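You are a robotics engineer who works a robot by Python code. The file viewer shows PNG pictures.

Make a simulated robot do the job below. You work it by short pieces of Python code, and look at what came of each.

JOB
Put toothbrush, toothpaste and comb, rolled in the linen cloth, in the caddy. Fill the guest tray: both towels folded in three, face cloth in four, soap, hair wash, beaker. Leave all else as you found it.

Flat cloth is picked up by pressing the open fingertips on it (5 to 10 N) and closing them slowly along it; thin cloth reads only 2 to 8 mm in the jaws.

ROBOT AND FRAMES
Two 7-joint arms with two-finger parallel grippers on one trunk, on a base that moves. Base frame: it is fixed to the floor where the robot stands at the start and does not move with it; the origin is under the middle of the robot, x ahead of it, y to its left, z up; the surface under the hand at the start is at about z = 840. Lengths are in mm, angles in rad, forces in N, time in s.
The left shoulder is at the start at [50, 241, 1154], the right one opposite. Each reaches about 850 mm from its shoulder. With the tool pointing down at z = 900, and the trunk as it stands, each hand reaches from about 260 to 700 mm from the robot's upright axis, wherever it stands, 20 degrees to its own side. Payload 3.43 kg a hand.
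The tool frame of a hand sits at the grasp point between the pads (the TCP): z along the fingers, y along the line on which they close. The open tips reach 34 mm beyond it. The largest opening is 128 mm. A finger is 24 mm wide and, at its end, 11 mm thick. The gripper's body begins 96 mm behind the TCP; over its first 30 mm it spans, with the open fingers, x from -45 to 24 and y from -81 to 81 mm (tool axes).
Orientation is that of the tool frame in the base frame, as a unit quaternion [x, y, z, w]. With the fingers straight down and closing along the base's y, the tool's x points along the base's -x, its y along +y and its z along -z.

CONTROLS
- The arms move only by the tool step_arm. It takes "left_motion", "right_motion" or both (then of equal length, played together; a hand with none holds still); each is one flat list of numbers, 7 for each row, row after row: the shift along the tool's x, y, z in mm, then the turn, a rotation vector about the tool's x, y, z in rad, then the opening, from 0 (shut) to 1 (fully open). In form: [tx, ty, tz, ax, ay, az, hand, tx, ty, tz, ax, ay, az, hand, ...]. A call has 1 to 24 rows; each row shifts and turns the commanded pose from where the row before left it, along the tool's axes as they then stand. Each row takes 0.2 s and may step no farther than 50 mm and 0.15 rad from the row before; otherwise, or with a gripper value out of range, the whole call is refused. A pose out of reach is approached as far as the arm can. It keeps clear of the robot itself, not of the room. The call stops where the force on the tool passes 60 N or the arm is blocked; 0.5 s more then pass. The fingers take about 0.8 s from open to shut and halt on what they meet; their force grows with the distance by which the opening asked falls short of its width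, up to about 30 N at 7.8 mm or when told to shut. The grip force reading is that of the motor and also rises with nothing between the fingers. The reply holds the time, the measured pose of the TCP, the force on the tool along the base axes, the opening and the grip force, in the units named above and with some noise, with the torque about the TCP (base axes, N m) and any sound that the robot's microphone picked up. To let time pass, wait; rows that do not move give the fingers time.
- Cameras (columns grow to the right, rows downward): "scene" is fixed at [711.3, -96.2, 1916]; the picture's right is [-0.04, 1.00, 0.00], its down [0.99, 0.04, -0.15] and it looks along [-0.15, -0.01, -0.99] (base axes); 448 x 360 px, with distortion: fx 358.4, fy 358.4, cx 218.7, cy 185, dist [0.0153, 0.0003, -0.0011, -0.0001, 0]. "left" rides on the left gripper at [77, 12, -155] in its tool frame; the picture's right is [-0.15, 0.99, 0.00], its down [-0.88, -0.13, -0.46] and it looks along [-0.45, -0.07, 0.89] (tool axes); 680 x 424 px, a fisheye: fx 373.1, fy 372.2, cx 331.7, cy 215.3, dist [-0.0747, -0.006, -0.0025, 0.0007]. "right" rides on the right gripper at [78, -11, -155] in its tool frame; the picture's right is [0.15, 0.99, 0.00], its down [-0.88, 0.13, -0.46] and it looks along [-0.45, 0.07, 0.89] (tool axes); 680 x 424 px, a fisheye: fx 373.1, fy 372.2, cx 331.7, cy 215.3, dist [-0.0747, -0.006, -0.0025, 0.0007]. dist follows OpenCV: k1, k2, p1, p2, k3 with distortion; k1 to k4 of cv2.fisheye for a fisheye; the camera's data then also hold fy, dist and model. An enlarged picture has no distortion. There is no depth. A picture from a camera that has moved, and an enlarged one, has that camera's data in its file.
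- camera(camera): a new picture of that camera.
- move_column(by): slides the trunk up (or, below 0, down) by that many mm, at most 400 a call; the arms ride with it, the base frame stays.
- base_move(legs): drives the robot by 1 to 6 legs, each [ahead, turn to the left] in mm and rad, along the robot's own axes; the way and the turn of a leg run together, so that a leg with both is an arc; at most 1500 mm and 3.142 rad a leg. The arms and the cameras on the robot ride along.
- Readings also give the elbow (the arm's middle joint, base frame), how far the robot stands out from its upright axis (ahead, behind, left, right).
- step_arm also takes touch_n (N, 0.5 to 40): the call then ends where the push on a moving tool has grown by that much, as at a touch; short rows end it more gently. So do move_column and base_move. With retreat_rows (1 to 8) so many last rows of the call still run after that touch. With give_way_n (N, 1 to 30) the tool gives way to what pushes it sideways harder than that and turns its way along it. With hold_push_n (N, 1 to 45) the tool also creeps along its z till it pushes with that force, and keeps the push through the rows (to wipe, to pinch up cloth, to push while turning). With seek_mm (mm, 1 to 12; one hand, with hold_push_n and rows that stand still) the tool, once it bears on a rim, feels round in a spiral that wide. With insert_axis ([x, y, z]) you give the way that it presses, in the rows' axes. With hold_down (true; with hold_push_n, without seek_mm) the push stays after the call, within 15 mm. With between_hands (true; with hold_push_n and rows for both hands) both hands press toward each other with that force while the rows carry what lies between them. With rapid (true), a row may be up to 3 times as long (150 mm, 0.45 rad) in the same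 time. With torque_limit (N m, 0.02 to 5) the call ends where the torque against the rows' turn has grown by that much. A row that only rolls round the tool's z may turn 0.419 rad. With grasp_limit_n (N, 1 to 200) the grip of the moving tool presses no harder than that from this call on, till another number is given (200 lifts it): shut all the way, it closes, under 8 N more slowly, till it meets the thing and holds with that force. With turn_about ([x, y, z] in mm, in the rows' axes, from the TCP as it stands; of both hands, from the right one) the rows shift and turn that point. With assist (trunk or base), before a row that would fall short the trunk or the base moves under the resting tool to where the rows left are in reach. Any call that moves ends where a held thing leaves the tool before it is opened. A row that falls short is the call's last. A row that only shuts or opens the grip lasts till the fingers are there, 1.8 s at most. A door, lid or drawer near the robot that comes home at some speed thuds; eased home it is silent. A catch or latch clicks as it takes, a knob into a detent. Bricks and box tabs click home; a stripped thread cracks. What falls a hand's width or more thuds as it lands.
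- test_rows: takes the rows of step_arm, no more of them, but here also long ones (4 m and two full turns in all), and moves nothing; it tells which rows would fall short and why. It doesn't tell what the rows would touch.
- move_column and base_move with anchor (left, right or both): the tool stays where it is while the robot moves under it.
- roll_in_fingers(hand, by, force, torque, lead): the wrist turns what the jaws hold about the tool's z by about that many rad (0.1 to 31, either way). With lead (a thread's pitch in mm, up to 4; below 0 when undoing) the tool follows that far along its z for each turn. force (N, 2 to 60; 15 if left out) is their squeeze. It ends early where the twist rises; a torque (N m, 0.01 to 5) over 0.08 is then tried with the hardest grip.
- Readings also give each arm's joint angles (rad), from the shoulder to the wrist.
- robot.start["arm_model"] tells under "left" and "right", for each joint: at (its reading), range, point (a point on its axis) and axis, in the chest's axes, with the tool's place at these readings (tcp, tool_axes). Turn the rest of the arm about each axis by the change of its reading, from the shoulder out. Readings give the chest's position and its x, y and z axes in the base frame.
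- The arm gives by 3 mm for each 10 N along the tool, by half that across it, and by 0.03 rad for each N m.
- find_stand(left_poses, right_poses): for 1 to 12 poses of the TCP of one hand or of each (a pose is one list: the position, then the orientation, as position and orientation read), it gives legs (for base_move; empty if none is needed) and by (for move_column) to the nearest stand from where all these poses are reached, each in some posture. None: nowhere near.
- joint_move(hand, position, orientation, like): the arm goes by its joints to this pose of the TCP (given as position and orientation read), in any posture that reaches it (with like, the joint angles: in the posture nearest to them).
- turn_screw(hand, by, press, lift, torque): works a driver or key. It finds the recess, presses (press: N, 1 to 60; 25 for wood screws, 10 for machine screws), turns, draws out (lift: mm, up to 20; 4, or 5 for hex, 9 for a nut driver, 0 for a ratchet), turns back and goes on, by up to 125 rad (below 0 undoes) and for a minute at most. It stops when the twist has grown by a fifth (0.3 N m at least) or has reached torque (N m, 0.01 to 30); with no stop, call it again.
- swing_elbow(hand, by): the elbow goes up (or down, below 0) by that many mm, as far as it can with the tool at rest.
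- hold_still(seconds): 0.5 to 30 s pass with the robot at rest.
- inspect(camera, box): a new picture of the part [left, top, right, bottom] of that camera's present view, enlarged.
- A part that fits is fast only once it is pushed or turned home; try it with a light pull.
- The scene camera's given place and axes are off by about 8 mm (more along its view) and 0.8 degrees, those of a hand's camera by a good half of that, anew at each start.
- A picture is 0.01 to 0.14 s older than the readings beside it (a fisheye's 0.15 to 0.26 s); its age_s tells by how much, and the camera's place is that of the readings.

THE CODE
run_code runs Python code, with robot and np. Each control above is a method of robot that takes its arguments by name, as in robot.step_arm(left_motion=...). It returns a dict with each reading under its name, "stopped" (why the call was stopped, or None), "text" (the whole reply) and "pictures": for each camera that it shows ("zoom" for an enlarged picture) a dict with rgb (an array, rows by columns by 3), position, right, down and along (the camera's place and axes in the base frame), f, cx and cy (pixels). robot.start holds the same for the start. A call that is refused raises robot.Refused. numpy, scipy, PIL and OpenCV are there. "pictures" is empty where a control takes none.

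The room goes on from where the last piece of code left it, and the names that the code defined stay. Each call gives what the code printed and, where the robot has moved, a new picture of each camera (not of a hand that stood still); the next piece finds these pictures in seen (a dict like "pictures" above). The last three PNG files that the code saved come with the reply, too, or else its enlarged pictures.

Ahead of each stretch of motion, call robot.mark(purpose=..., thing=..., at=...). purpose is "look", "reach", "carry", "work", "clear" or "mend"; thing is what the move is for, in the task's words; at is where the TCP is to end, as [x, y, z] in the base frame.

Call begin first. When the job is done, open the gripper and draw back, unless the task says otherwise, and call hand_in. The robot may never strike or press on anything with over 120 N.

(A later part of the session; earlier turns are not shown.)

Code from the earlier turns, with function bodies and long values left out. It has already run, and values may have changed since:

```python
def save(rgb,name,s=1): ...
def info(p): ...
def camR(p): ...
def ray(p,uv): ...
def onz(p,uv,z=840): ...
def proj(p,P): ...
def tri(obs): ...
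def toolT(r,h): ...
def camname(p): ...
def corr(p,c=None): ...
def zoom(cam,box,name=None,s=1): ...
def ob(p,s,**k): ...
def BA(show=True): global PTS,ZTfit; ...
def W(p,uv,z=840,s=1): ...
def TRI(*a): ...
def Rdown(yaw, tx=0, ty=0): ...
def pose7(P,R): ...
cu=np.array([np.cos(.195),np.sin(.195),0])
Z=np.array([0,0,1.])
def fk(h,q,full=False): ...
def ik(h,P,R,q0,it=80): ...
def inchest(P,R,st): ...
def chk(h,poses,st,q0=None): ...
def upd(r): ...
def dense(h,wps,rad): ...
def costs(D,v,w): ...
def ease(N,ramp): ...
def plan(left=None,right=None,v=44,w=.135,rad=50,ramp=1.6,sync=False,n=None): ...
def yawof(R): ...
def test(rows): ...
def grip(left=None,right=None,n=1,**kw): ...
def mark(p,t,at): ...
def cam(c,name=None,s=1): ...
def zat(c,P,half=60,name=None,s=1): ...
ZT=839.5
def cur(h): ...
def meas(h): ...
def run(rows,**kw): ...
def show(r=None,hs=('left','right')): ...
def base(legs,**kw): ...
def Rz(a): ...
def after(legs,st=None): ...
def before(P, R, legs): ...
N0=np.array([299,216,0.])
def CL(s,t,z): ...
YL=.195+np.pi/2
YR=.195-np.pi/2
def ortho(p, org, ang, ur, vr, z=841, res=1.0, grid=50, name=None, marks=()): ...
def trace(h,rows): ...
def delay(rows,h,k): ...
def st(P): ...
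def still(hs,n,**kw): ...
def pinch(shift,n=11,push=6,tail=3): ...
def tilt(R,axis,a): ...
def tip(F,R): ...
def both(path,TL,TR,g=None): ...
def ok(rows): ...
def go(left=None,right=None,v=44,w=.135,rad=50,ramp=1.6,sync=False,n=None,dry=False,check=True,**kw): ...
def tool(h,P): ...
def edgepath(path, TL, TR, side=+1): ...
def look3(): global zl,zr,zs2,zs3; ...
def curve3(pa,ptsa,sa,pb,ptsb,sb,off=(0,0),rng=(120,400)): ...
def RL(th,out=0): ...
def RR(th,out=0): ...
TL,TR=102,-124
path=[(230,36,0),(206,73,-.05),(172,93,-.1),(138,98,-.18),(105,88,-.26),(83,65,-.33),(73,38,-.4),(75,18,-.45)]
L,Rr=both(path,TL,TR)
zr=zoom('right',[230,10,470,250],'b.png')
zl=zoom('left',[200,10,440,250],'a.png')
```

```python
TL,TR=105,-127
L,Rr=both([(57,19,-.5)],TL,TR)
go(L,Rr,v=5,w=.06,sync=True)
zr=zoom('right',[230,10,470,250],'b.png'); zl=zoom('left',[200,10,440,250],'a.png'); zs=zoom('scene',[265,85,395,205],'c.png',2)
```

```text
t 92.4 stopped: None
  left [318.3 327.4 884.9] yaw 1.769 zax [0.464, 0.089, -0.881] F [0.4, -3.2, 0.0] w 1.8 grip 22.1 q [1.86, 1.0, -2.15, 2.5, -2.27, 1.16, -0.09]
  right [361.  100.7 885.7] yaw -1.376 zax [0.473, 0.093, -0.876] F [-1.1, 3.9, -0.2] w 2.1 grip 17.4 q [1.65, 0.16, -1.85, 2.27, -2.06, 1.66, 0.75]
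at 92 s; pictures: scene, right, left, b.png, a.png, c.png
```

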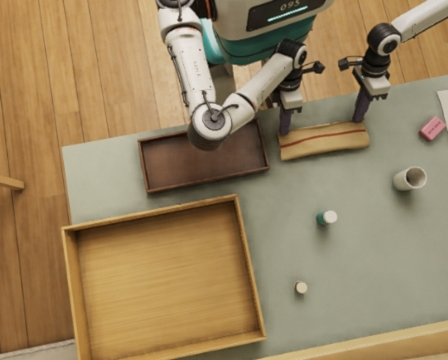

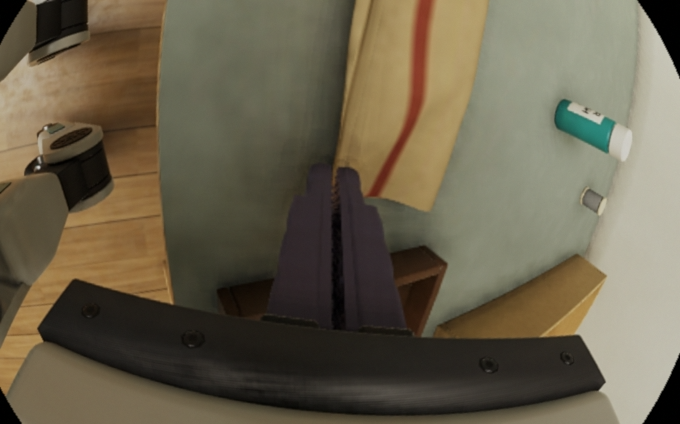

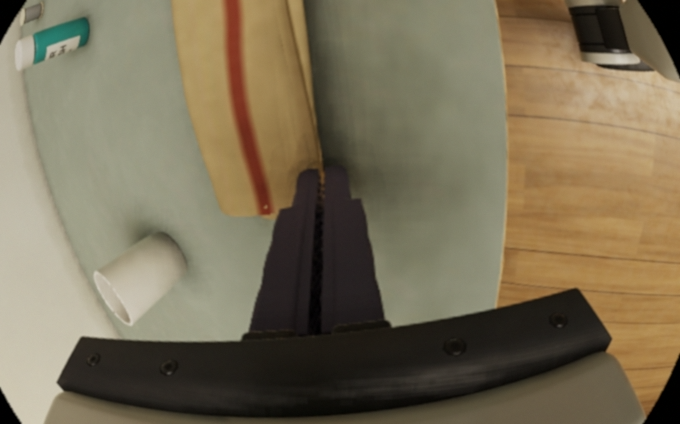

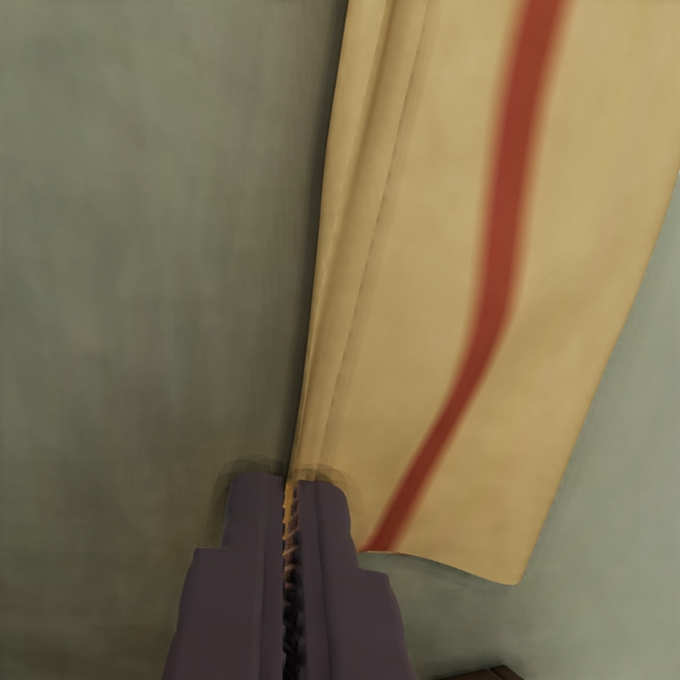

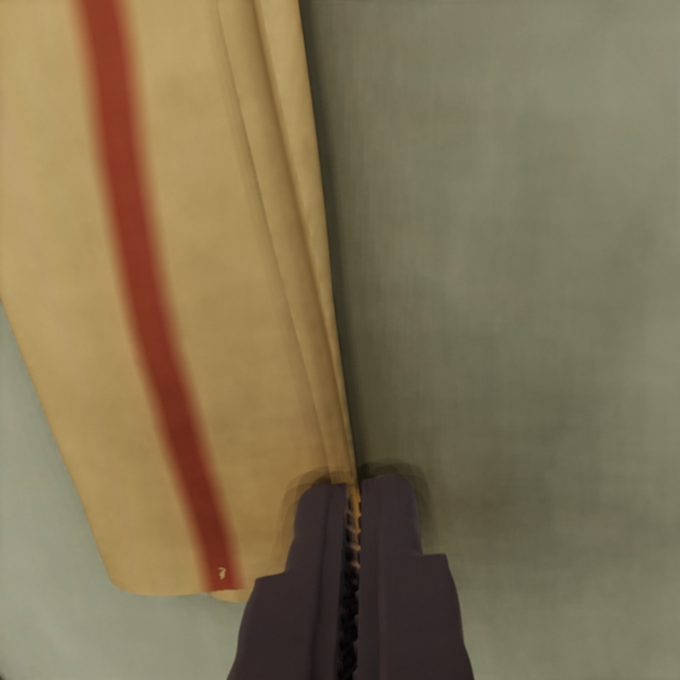

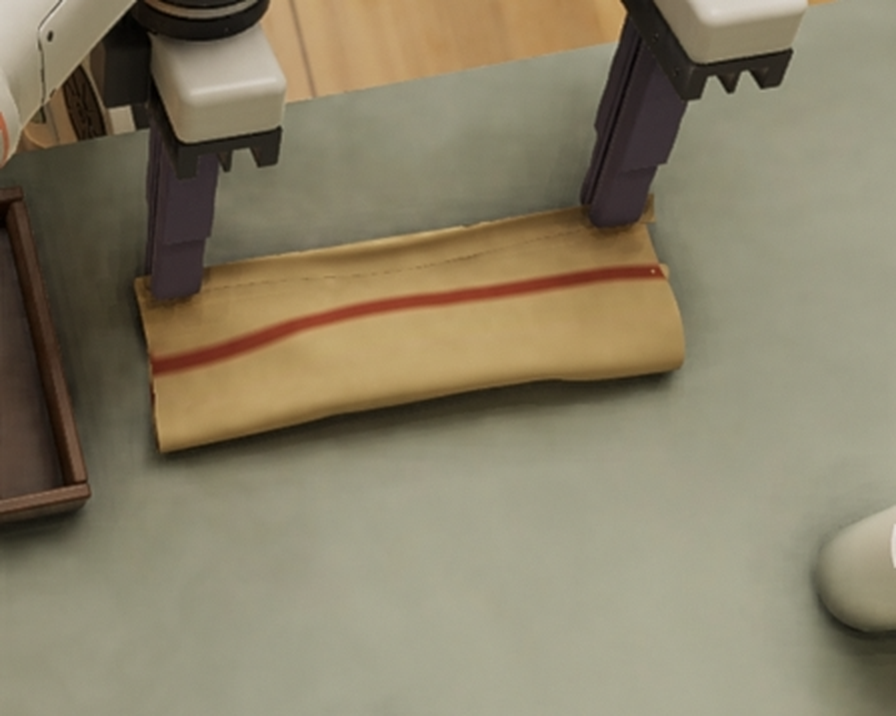

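```python
im=ortho(zs,N0,.195,(20,190),(-170,170),858,.4,grid=20,name='c.png')
zr2=zoom('right',[330,170,450,260]); zl2=zoom('left',[210,170,330,260]); save(np.hstack([zl2['rgb'],zr2['rgb']]),'a.png')
zs2=zoom('scene',[270,125,305,170],'b.png',2)
```

```text
at 92 s; pictures: c.png, a.png, b.png
```

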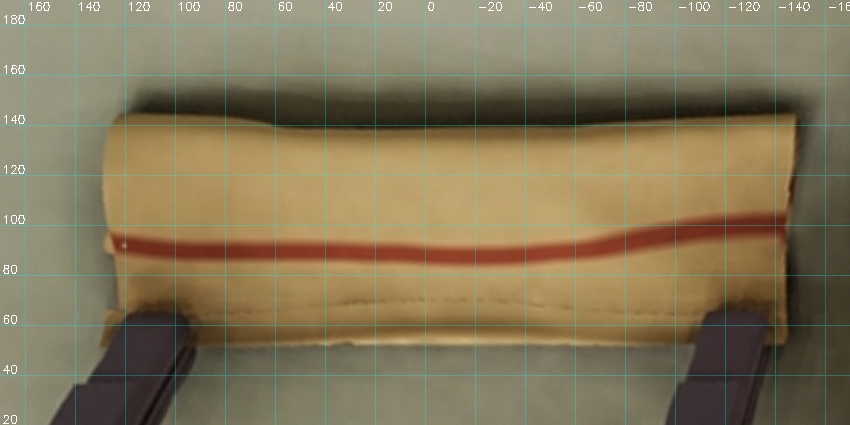

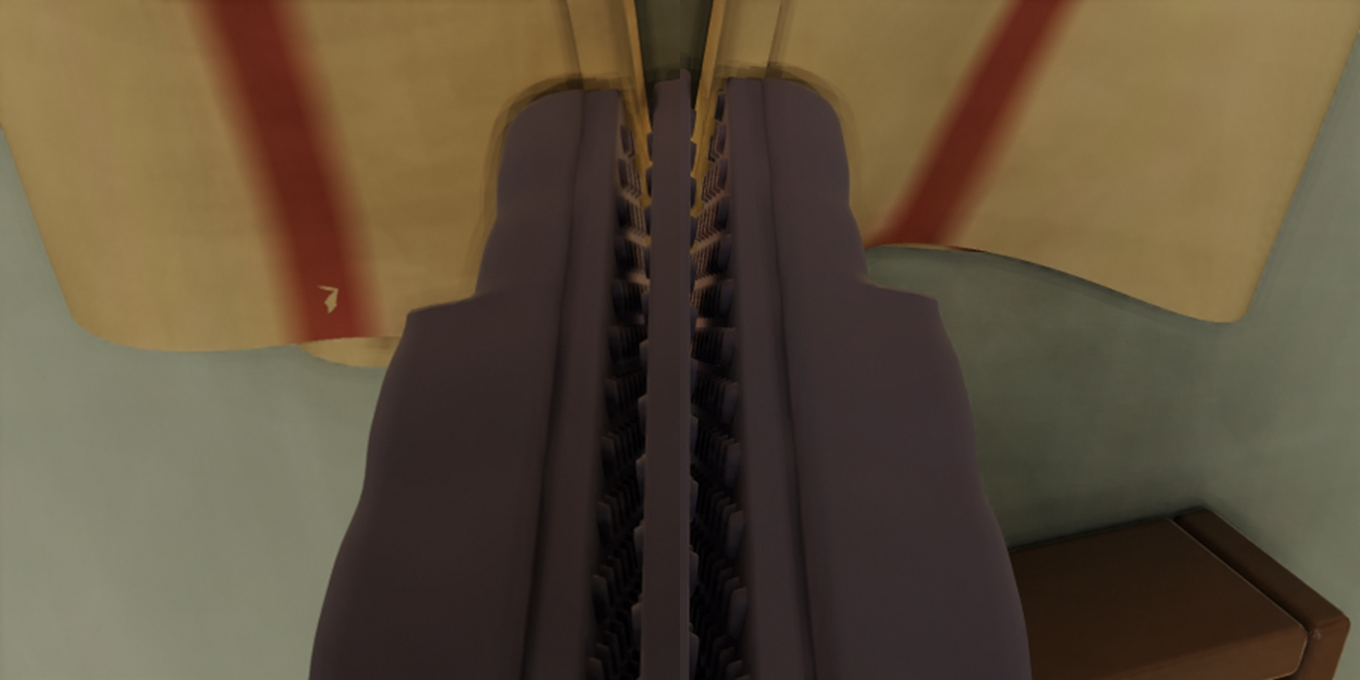

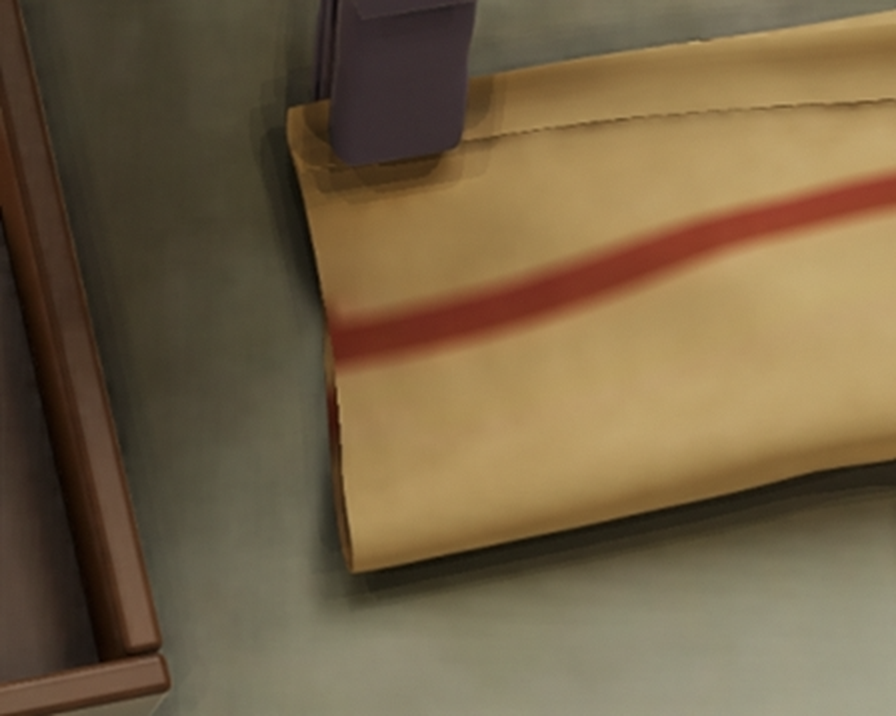

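```python
mark('clear','linen hem',CL(40,-127,930))
grip(16,16)
L=[tip(CL(48,105,ZT+45),RL(-.3,0))+(20,),tip(CL(70,230,ZT+110),RL(0,0))+(30,)]
Rr=[tip(CL(48,-127,ZT+45),RR(-.3,0))+(30,),tip(CL(85,-60,ZT+75),RR(0,0))+(70,),tip(CL(108,-8,ZT+62),RR(0,0))+(84,)]
go(L,Rr,v=26,w=.12,rad=25)
zr=zoom('right',[200,20,480,300],'b.png'); zs=zoom('scene',[265,85,395,205],'c.png',2)
```

```text
t 92.9 stopped: None
  left [318.3 326.7 884.8] yaw 1.761 zax [0.464, 0.1, -0.88] F [-0.6, 0.4, -0.7] w 15.5 grip 0.1 q [1.86, 1.0, -2.15, 2.5, -2.27, 1.16, -0.09]
  right [360.8  99.6 884.7] yaw -1.376 zax [0.473, 0.093, -0.876] F [-1.1, -0.2, 0.8] w 16.1 grip 0.1 q [1.65, 0.17, -1.85, 2.27, -2.06, 1.66, 0.75]
t 95.9 stopped: None
  left [322.7 455.4 982.2] yaw 1.766 zax [0.0, -0.003, -1.0] F [-0.1, 0.5, -0.4] w 30.1 grip 0.1 q [2.1, 1.05, -2.02, 1.86, -1.32, 1.51, -1.01]
  right [407.5 228.3 934.2] yaw -1.371 zax [0.0, 0.0, -1.0] F [-0.3, 0.5, 1.2] w 86.8 grip 0.0 q [1.62, 0.02, -1.57, 1.43, -1.52, 1.58, 0.02]
at 96 s; pictures: scene, right, left, b.png, c.png
```

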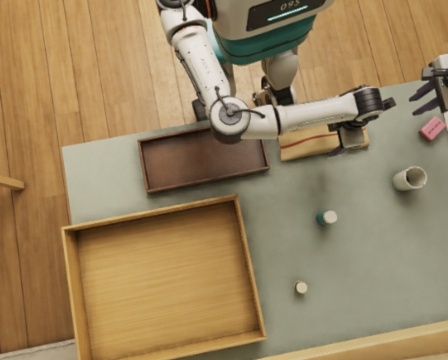

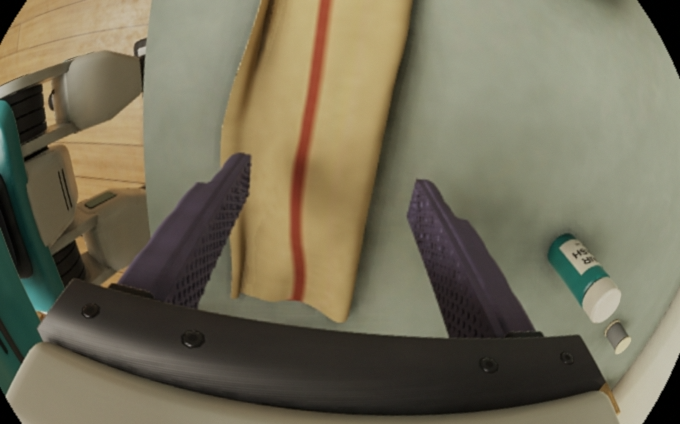

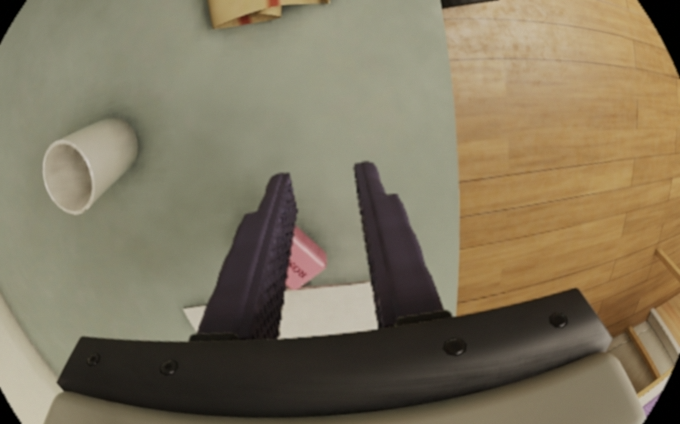

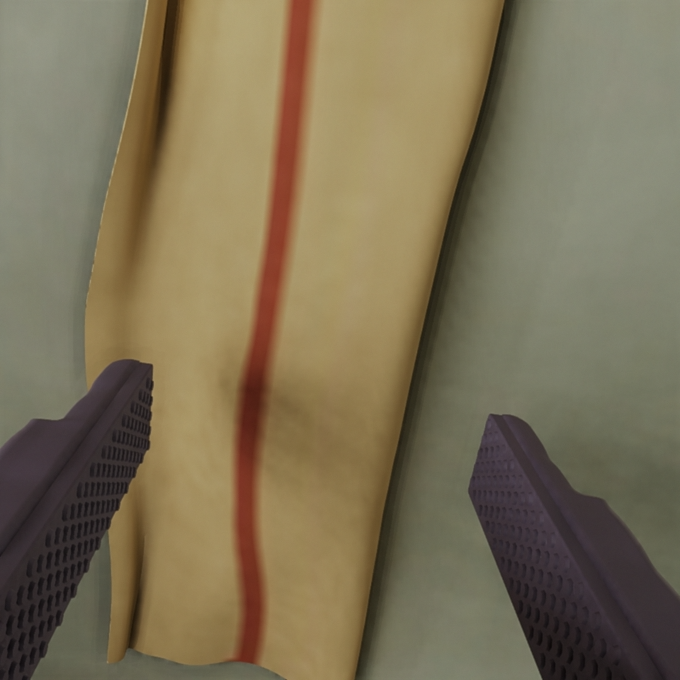

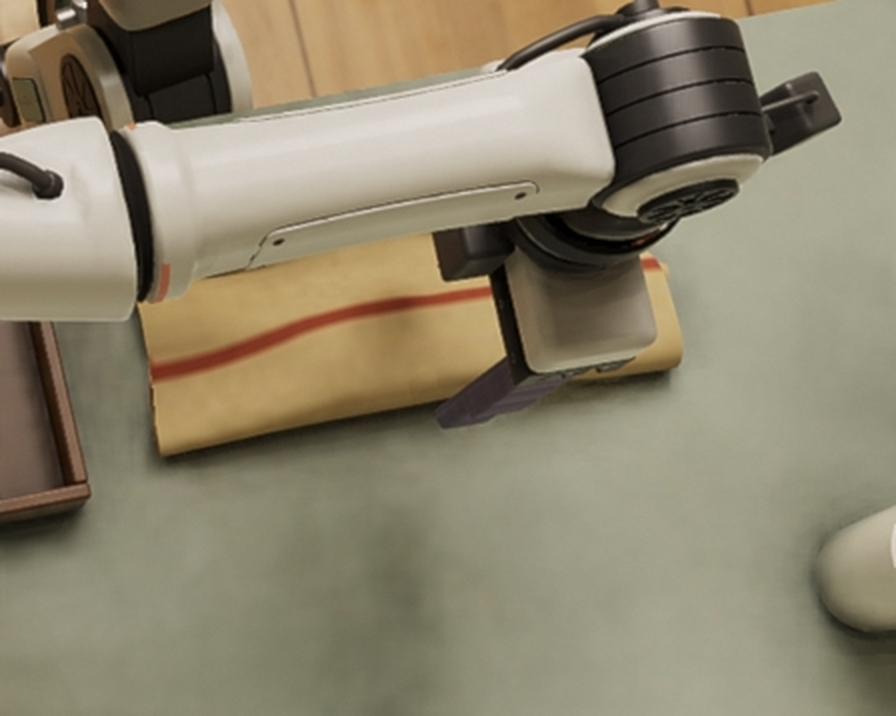

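```python
zl=zoom('left',[195,0,345,50],'a.png')
pR=cam('right'); ortho(pR,N0,.195,(10,190),(-170,130),850,.4,grid=20,name='c.png')
zr=zoom('right',[200,240,380,340],'b.png')
```

```text
at 96 s; pictures: a.png, c.png, b.png
```

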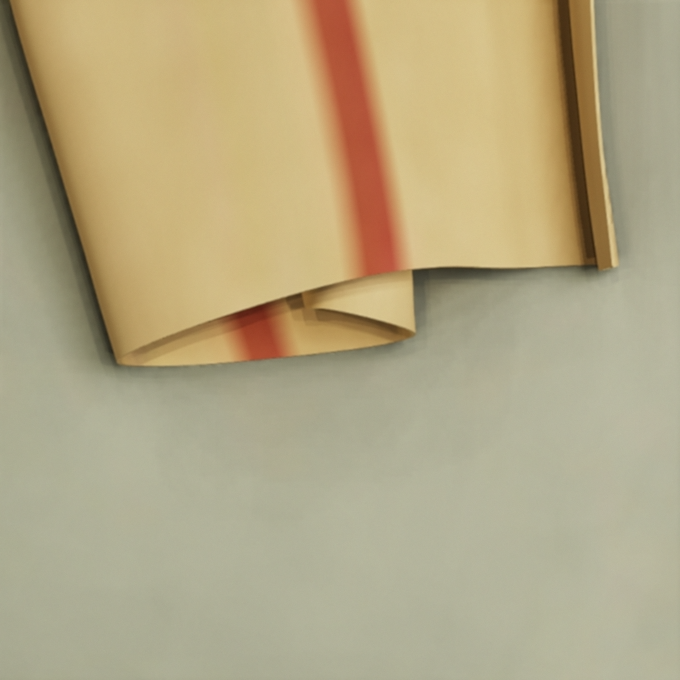

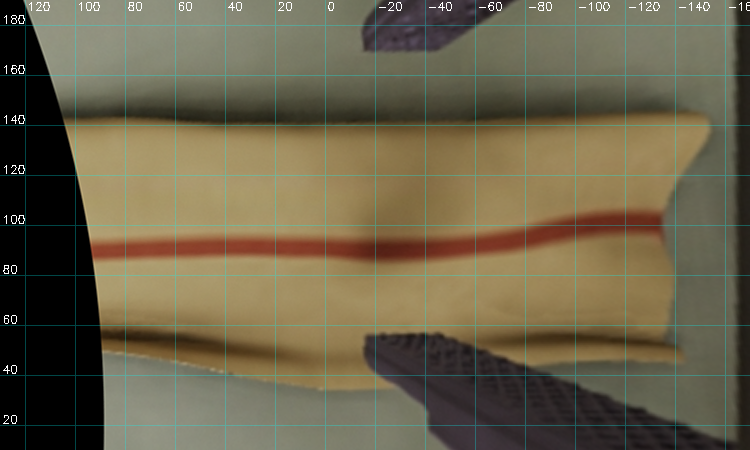

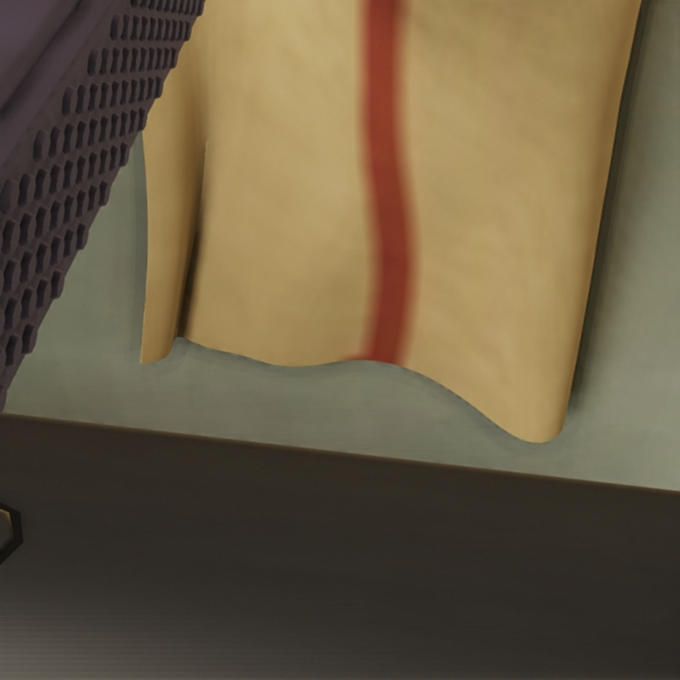

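```python
mark('reach','linen roll',CL(111,-7,878))
go(right=[(CL(111,-7,895),Rdown(YR),78),(CL(111,-7,878),Rdown(YR),76)],v=18,rad=0)
grip(right=0,n=4,grasp_limit_n=12)
zr=zoom('right',[200,20,480,300],'b.png'); zl=zoom('left',[195,0,345,50],'a.png')
```

```text
t 97.3 stopped: None
  right [410.2 231.5 877.6] yaw -1.371 zax [0.002, -0.001, -1.0] F [0.4, -0.1, -0.8] w 77.1 grip 0.0 q [1.53, 0.0, -1.65, 1.4, -1.6, 1.49, 0.01]
t 104.2 stopped: None
  right [410.1 231.3 878. ] yaw -1.375 zax [0.002, -0.004, -1.0] F [0.3, -0.3, 0.0] w 41.1 grip 10.4 q [1.53, 0.0, -1.65, 1.39, -1.59, 1.49, 0.01]
at 105 s; pictures: scene, right, b.png, a.png
```

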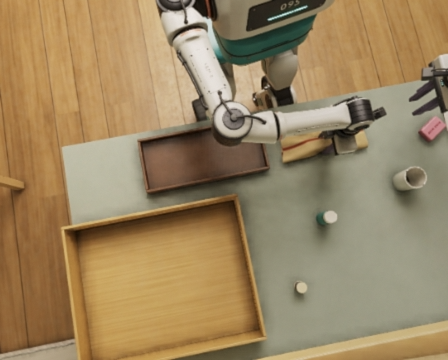

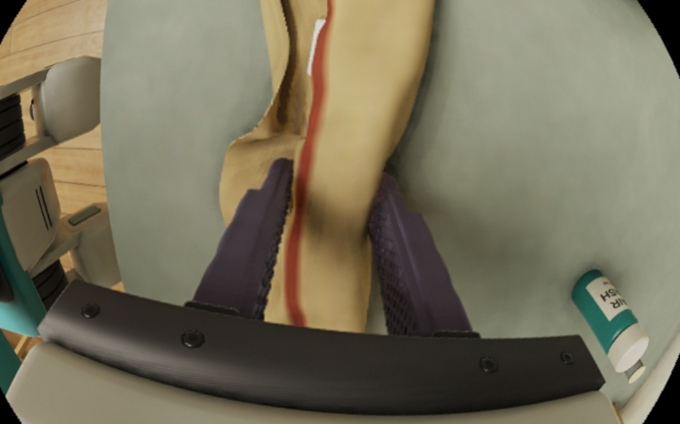

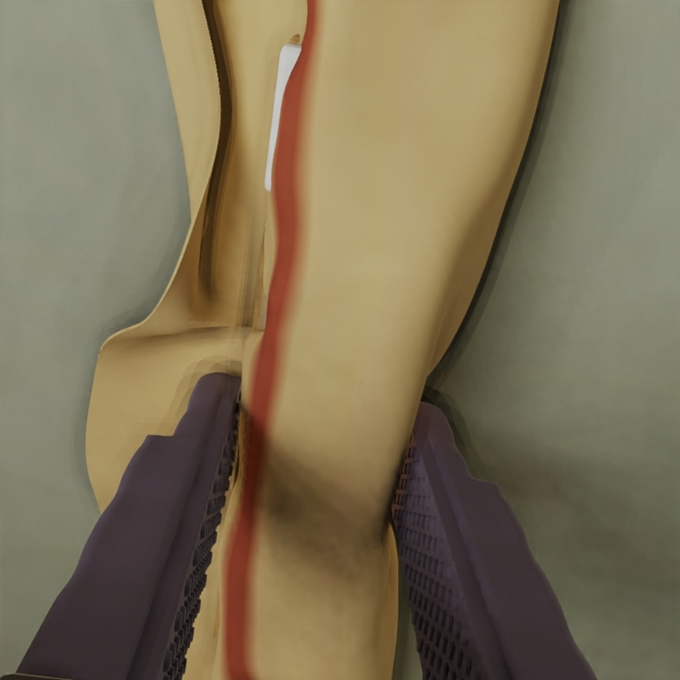

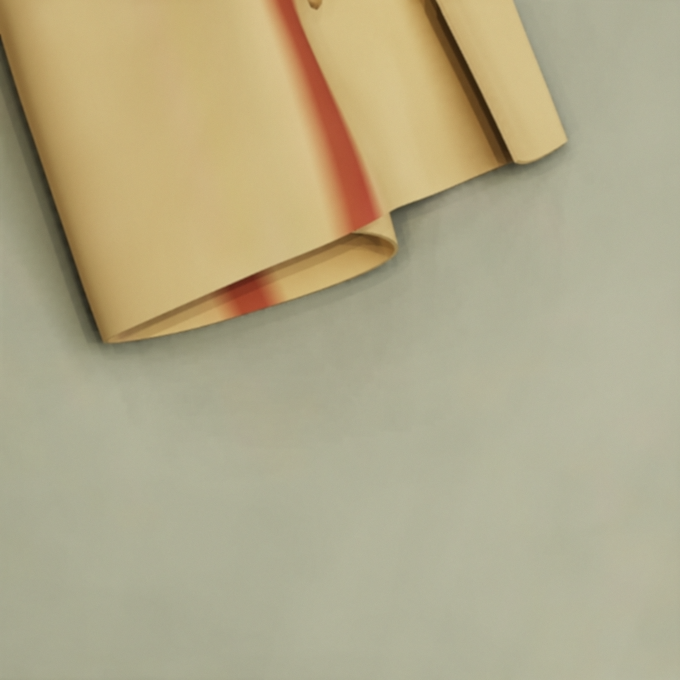

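```python
CY=.229; ku=np.array([np.cos(CY),np.sin(CY),0]); kv=np.array([-ku[1],ku[0],0]); CC=np.array([457.3,-139.1,0])
def CA(u,v,z): return CC+ku*u+kv*v+Z*z
RC=Rdown(CY-np.pi/2)
chk('right',[(CA(-20,0,884),RC)],(35.3,6.3,.38,1151))
mark('carry','linen roll',CA(-15,0,885))
go(right=[(CL(111,-7,965),None)],v=22)
zr=zoom('right',[200,20,480,300],'b.png'); zl=zoom('left',[180,0,380,40],'a.png'); zs=zoom('scene',[265,85,395,205],'c.png',2)
```

```text
right [ 438. -144.  884.] err 0 0.00 [1.37, 1.31, -1.48, 2.34, -1.68, 1.53, -0.39]
t 107.5 stopped: None
  right [410.  229.1 965.1] yaw -1.375 zax [0.002, -0.001, -1.0] F [-0.7, -0.2, -0.3] w 40.7 grip 11.0 q [1.67, 0.01, -1.53, 1.4, -1.48, 1.62, 0.01]
at 109 s; pictures: scene, right, b.png, a.png, c.png
```

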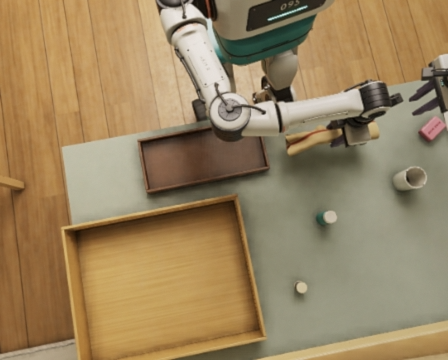

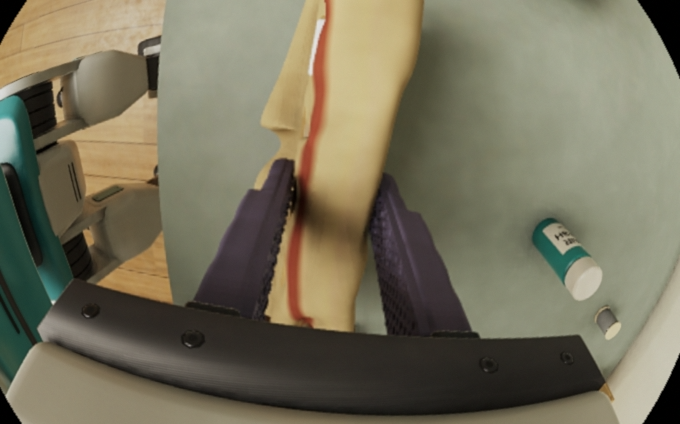

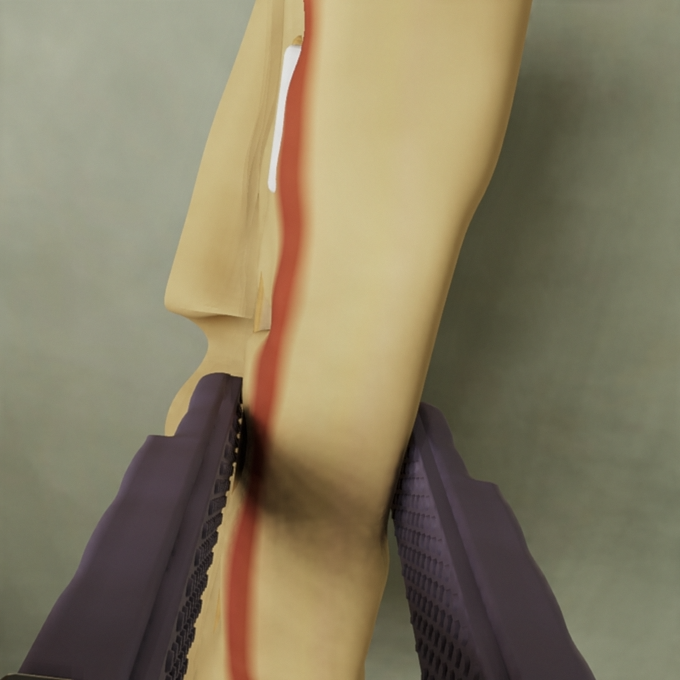

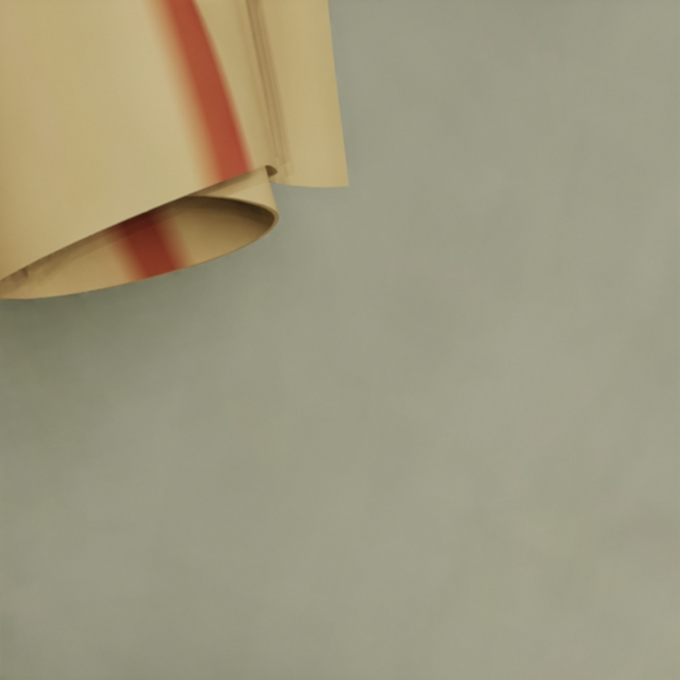

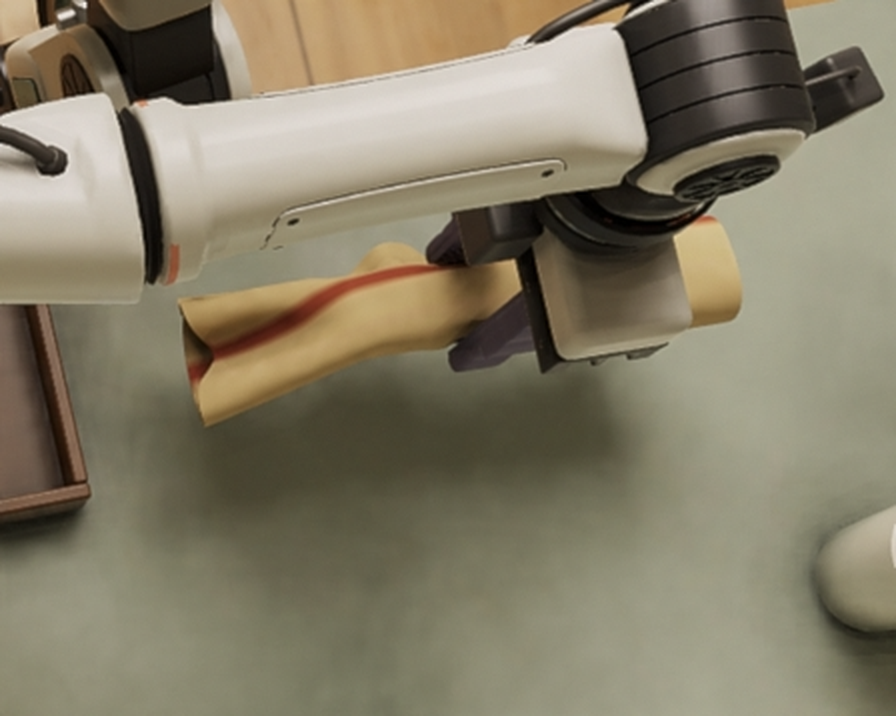

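```python
go(right=[(CA(38,40,960),RC),(CA(36,0,935),RC),(CA(36,0,908),RC)],v=34,rad=30)
go(right=[(CA(-2,0,898),RC),(CA(-22,0,891),RC)],v=9,rad=15)
zr=zoom('right',[160,0,520,340],'b.png'); zs=zoom('scene',[130,105,280,205],'c.png',2)
```

```text
t 115.7 stopped: None
  right [ 491.8 -130.8  908.8] yaw -1.348 zax [0.0, 0.0, -1.0] F [-0.3, -0.3, -0.5] w 40.1 grip 10.4 q [1.52, 1.22, -1.55, 2.14, -1.6, 1.56, -0.49]
t 118.2 stopped: None
  right [ 436.  -142.9  891.8] yaw -1.340 zax [0.001, 0.002, -1.0] F [-0.4, 0.5, 0.0] w 40.1 grip 11.0 q [1.47, 1.32, -1.56, 2.36, -1.66, 1.52, -0.38]
at 119 s; pictures: scene, right, b.png, c.png
```

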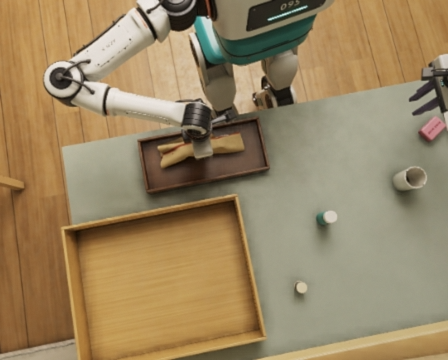

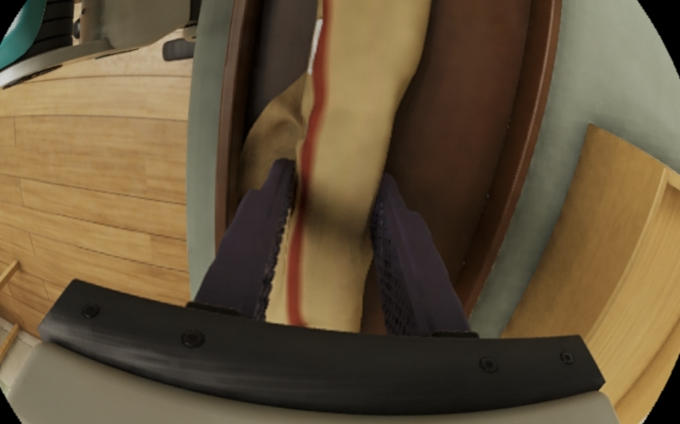

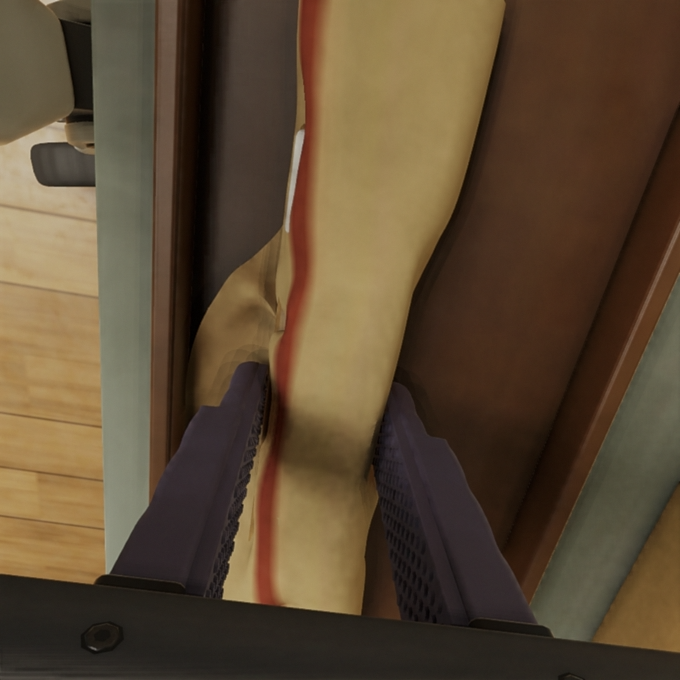

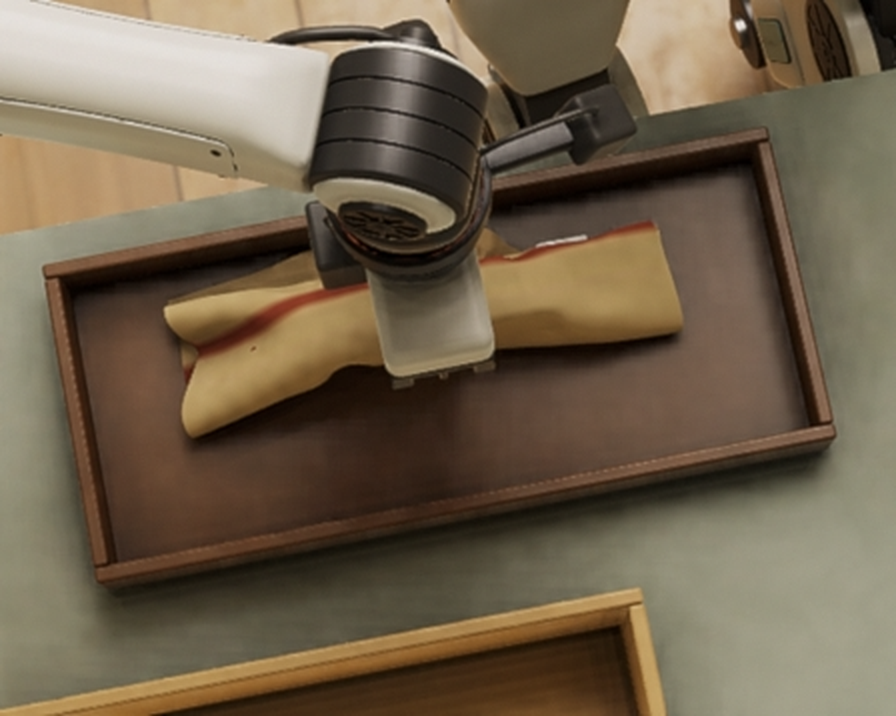

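```python
def BP(u,hh,th,v=0):
    R=tilt(RC,kv,th); return (CA(u,v,845.5+hh)-22*R[:,2],R)
P1=[BP(0,72,-.15),BP(35,76,-.5)]; P2=[BP(35,52,-.5),BP(5,41,-.5),BP(-14,33,-.3)]
go(right=P1+P2,v=14,w=.1,rad=15,dry=True)
```

```text
test: 15 right hand would fall short: row 8, 10, 11, 12 (row 8: joint 4 at its end (1 is at the shoulder); short by 3.0 mm and 0.087 rad; the last pose is in reach with the trunk moved by -150.0 mm; with assist the robot looks for a place from which the rows are in reach)
at 123 s; pictures: scene
```

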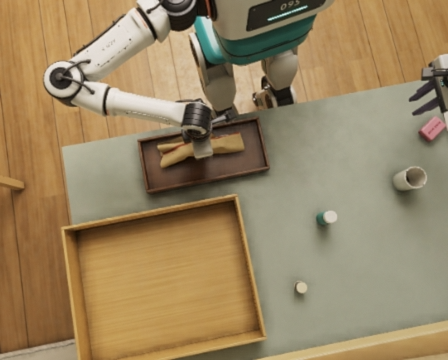

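```python
mark('carry','linen roll',CA(-15,0,885))
base([[-75,0]],anchor='right')
go(right=P1+P2,v=14,w=.1,rad=15,dry=True)
```

```text
t 125.1 stopped: None
  left [253.  427.6 983. ] yaw 1.766 zax [0.0, -0.0, -1.0] F [0.3, 0.2, 0.7] w 30.1 grip 0.0 q [2.1, 1.04, -2.02, 1.86, -1.32, 1.52, -1.01]
  right [ 435.7 -143.6  891.3] yaw -1.337 zax [0.001, 0.002, -1.0] F [-0.2, 0.6, -0.9] w 40.1 grip 9.6 q [1.52, 1.15, -1.6, 2.08, -1.62, 1.52, -0.49]
  base [-34.3, -21.7, 0.383] chest [-34.3, -20.8, 1150.3] out [502.0, 280.0, 570.0, 579.0]
test: 15 every row is in reach
at 125 s; pictures: scene, left
```

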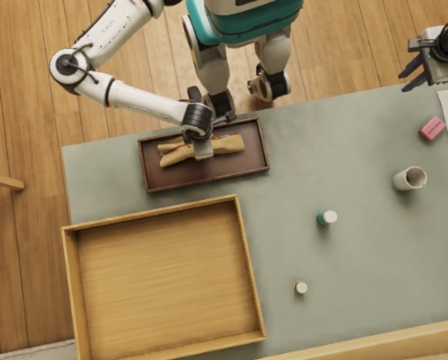

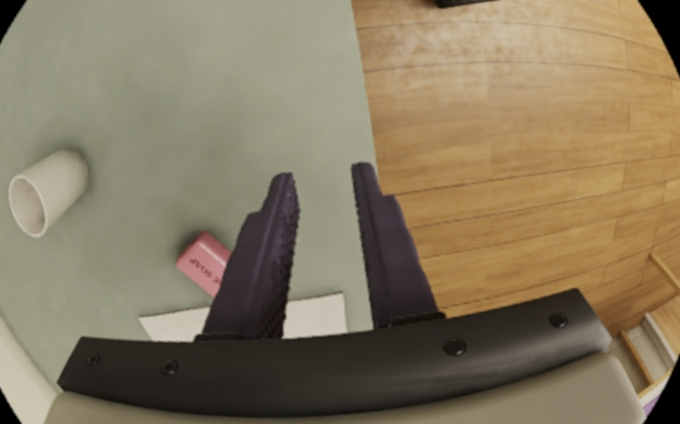

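```python
mark('work','tuck the linen tail under the roll',P2[-1][0])
go(right=P1,v=16,w=.1,rad=20)
zr=zoom('right',[160,0,520,340],'a.png')
go(right=P2,v=10,w=.08,rad=12)
zr=zoom('right',[160,0,520,340],'b.png'); zs=zoom('scene',[130,105,280,205],'c.png',2)
```

```text
t 128.0 stopped: None
  right [ 481.4 -132.7  941.3] yaw -1.341 zax [0.469, 0.108, -0.877] F [-0.3, 0.4, 0.2] w 40.1 grip 10.4 q [1.54, 1.27, -1.55, 2.33, -2.05, 1.41, -0.32]
t 131.3 stopped: None
  right [ 438.2 -142.   899.4] yaw -1.345 zax [0.288, 0.069, -0.955] F [-0.8, 0.2, 0.4] w 40.1 grip 10.6 q [1.53, 1.27, -1.62, 2.34, -1.93, 1.41, -0.31]
at 132 s; pictures: scene, right, a.png, b.png, c.png
```

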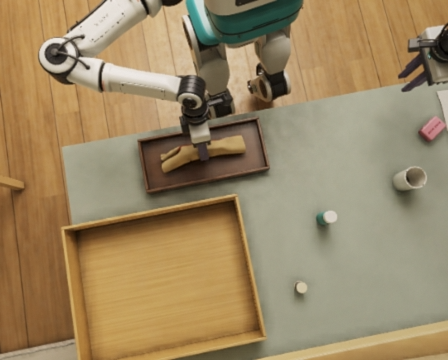

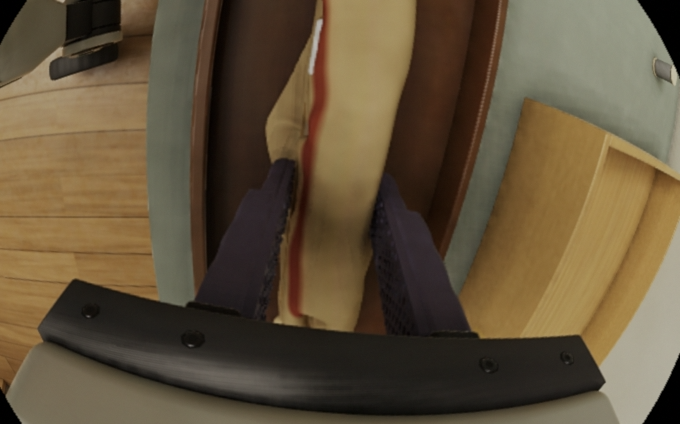

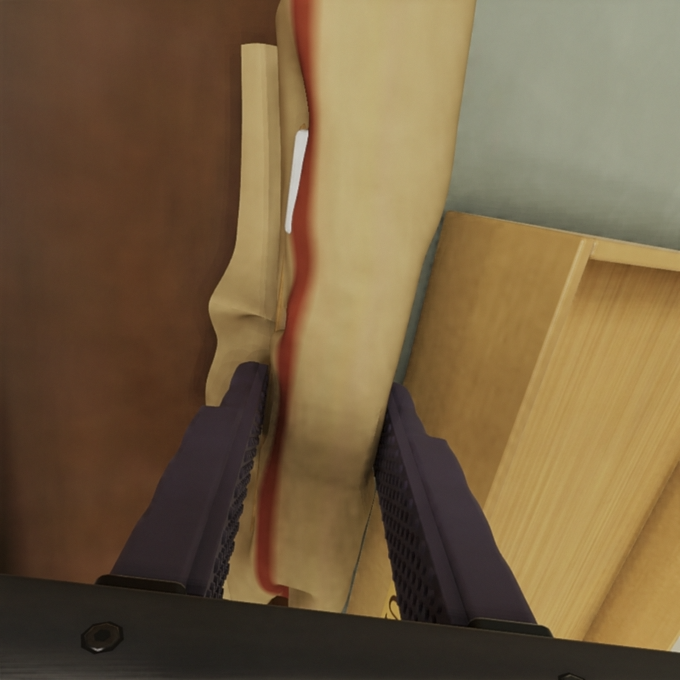

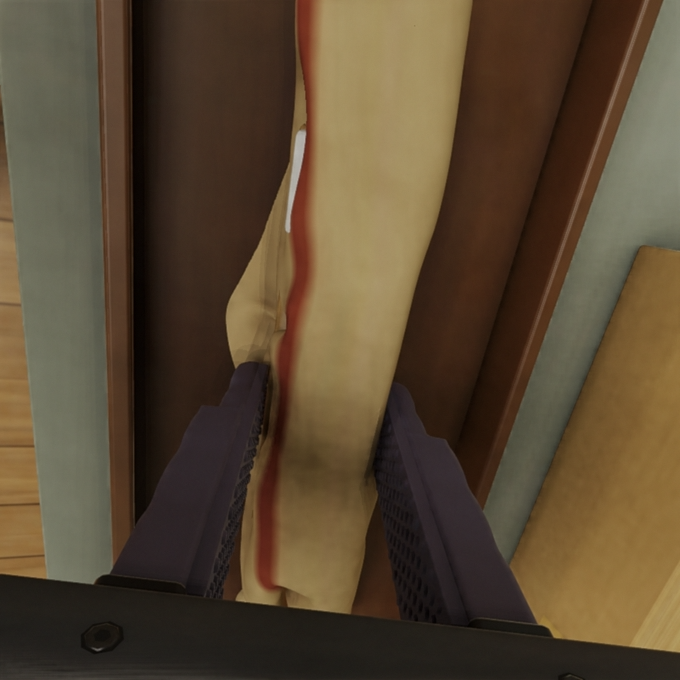

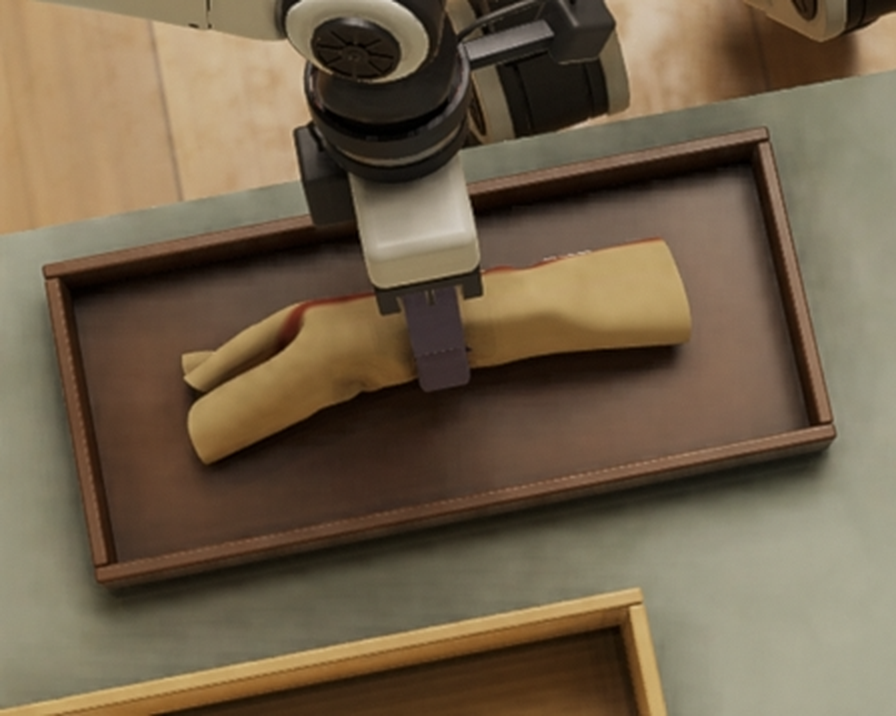

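```python
mark('carry','linen roll',BP(-24,19,-.1)[0])
go(right=[BP(-24,25,-.12)],v=6,w=.07)
P,R=cur('right'); go(right=[(P+[0,0,-12],R)],v=2,ramp=0,touch_n=2)
zr=zoom('right',[160,0,520,340],'b.png')
```

```text
t 134.3 stopped: None
  right [ 432.4 -146.2  891.7] yaw -1.342 zax [0.113, 0.027, -0.993] F [-0.2, -0.3, 0.7] w 40.1 grip 10.3 q [1.53, 1.22, -1.61, 2.2, -1.74, 1.47, -0.42]
t 136.1 stopped: stopped in row 5 (right hand): the force on the tool changed by as much as was asked; the commanded pose now lies on the row's line, as far along as the tool got
  right [ 432.6 -144.8  887.9] yaw -1.342 zax [0.115, 0.029, -0.993] F [0.6, -0.1, -0.6] w 40.1 grip 9.9 q [1.52, 1.21, -1.61, 2.2, -1.75, 1.46, -0.41]
at 137 s; pictures: scene, right, b.png
```

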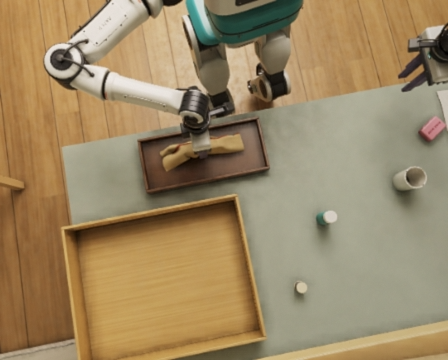

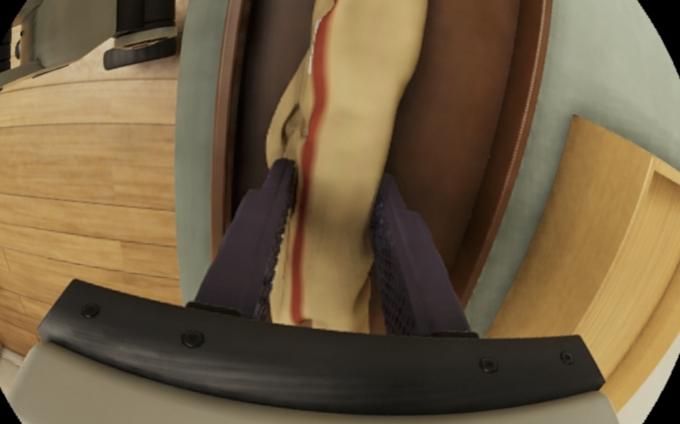

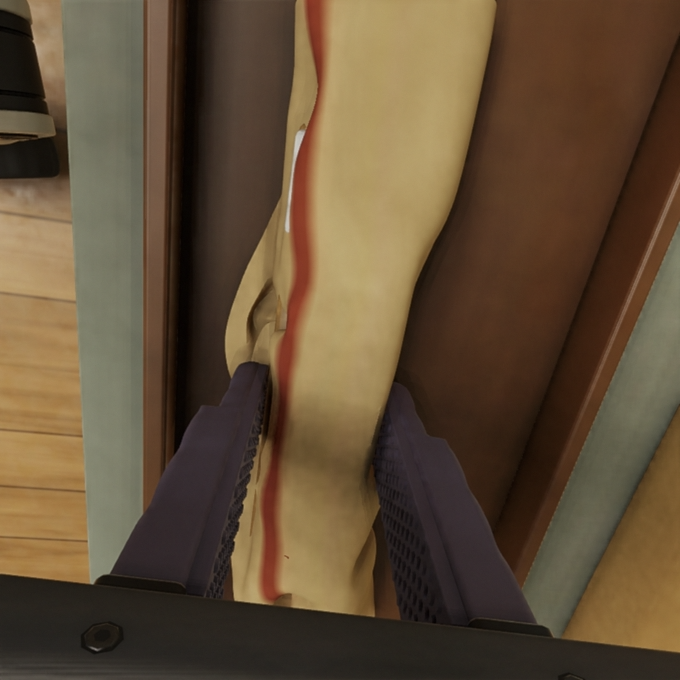

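```python
mark('clear','linen roll',CA(-30,0,1010))
grip(right=55,n=2)
P,R=cur('right')
go(right=[(P-70*R[:,2],R,55),(CA(-45,110,1080),tilt(Rdown(-.3),kv,-.35),70)],v=30,rad=30)
zs=zoom('scene',[130,105,280,205],'c.png',2); zr=zat('right',CA(-20,0,860),200,'b.png')
```

```text
t 137.7 stopped: None
  right [ 432.6 -144.8  888. ] yaw -1.342 zax [0.115, 0.029, -0.993] F [0.7, 0.0, 0.6] w 54.8 grip 0.1 q [1.52, 1.21, -1.61, 2.2, -1.75, 1.46, -0.42]
t 141.3 stopped: None
  right [ 387.6  -42.4 1081.7] yaw -0.274 zax [0.332, 0.073, -0.94] F [-0.3, 0.0, 0.1] w 72.8 grip 0.1 q [1.94, 0.82, -1.37, 2.22, -1.44, 1.78, -1.05]
at 141 s; pictures: scene, right, c.png, b.png
```

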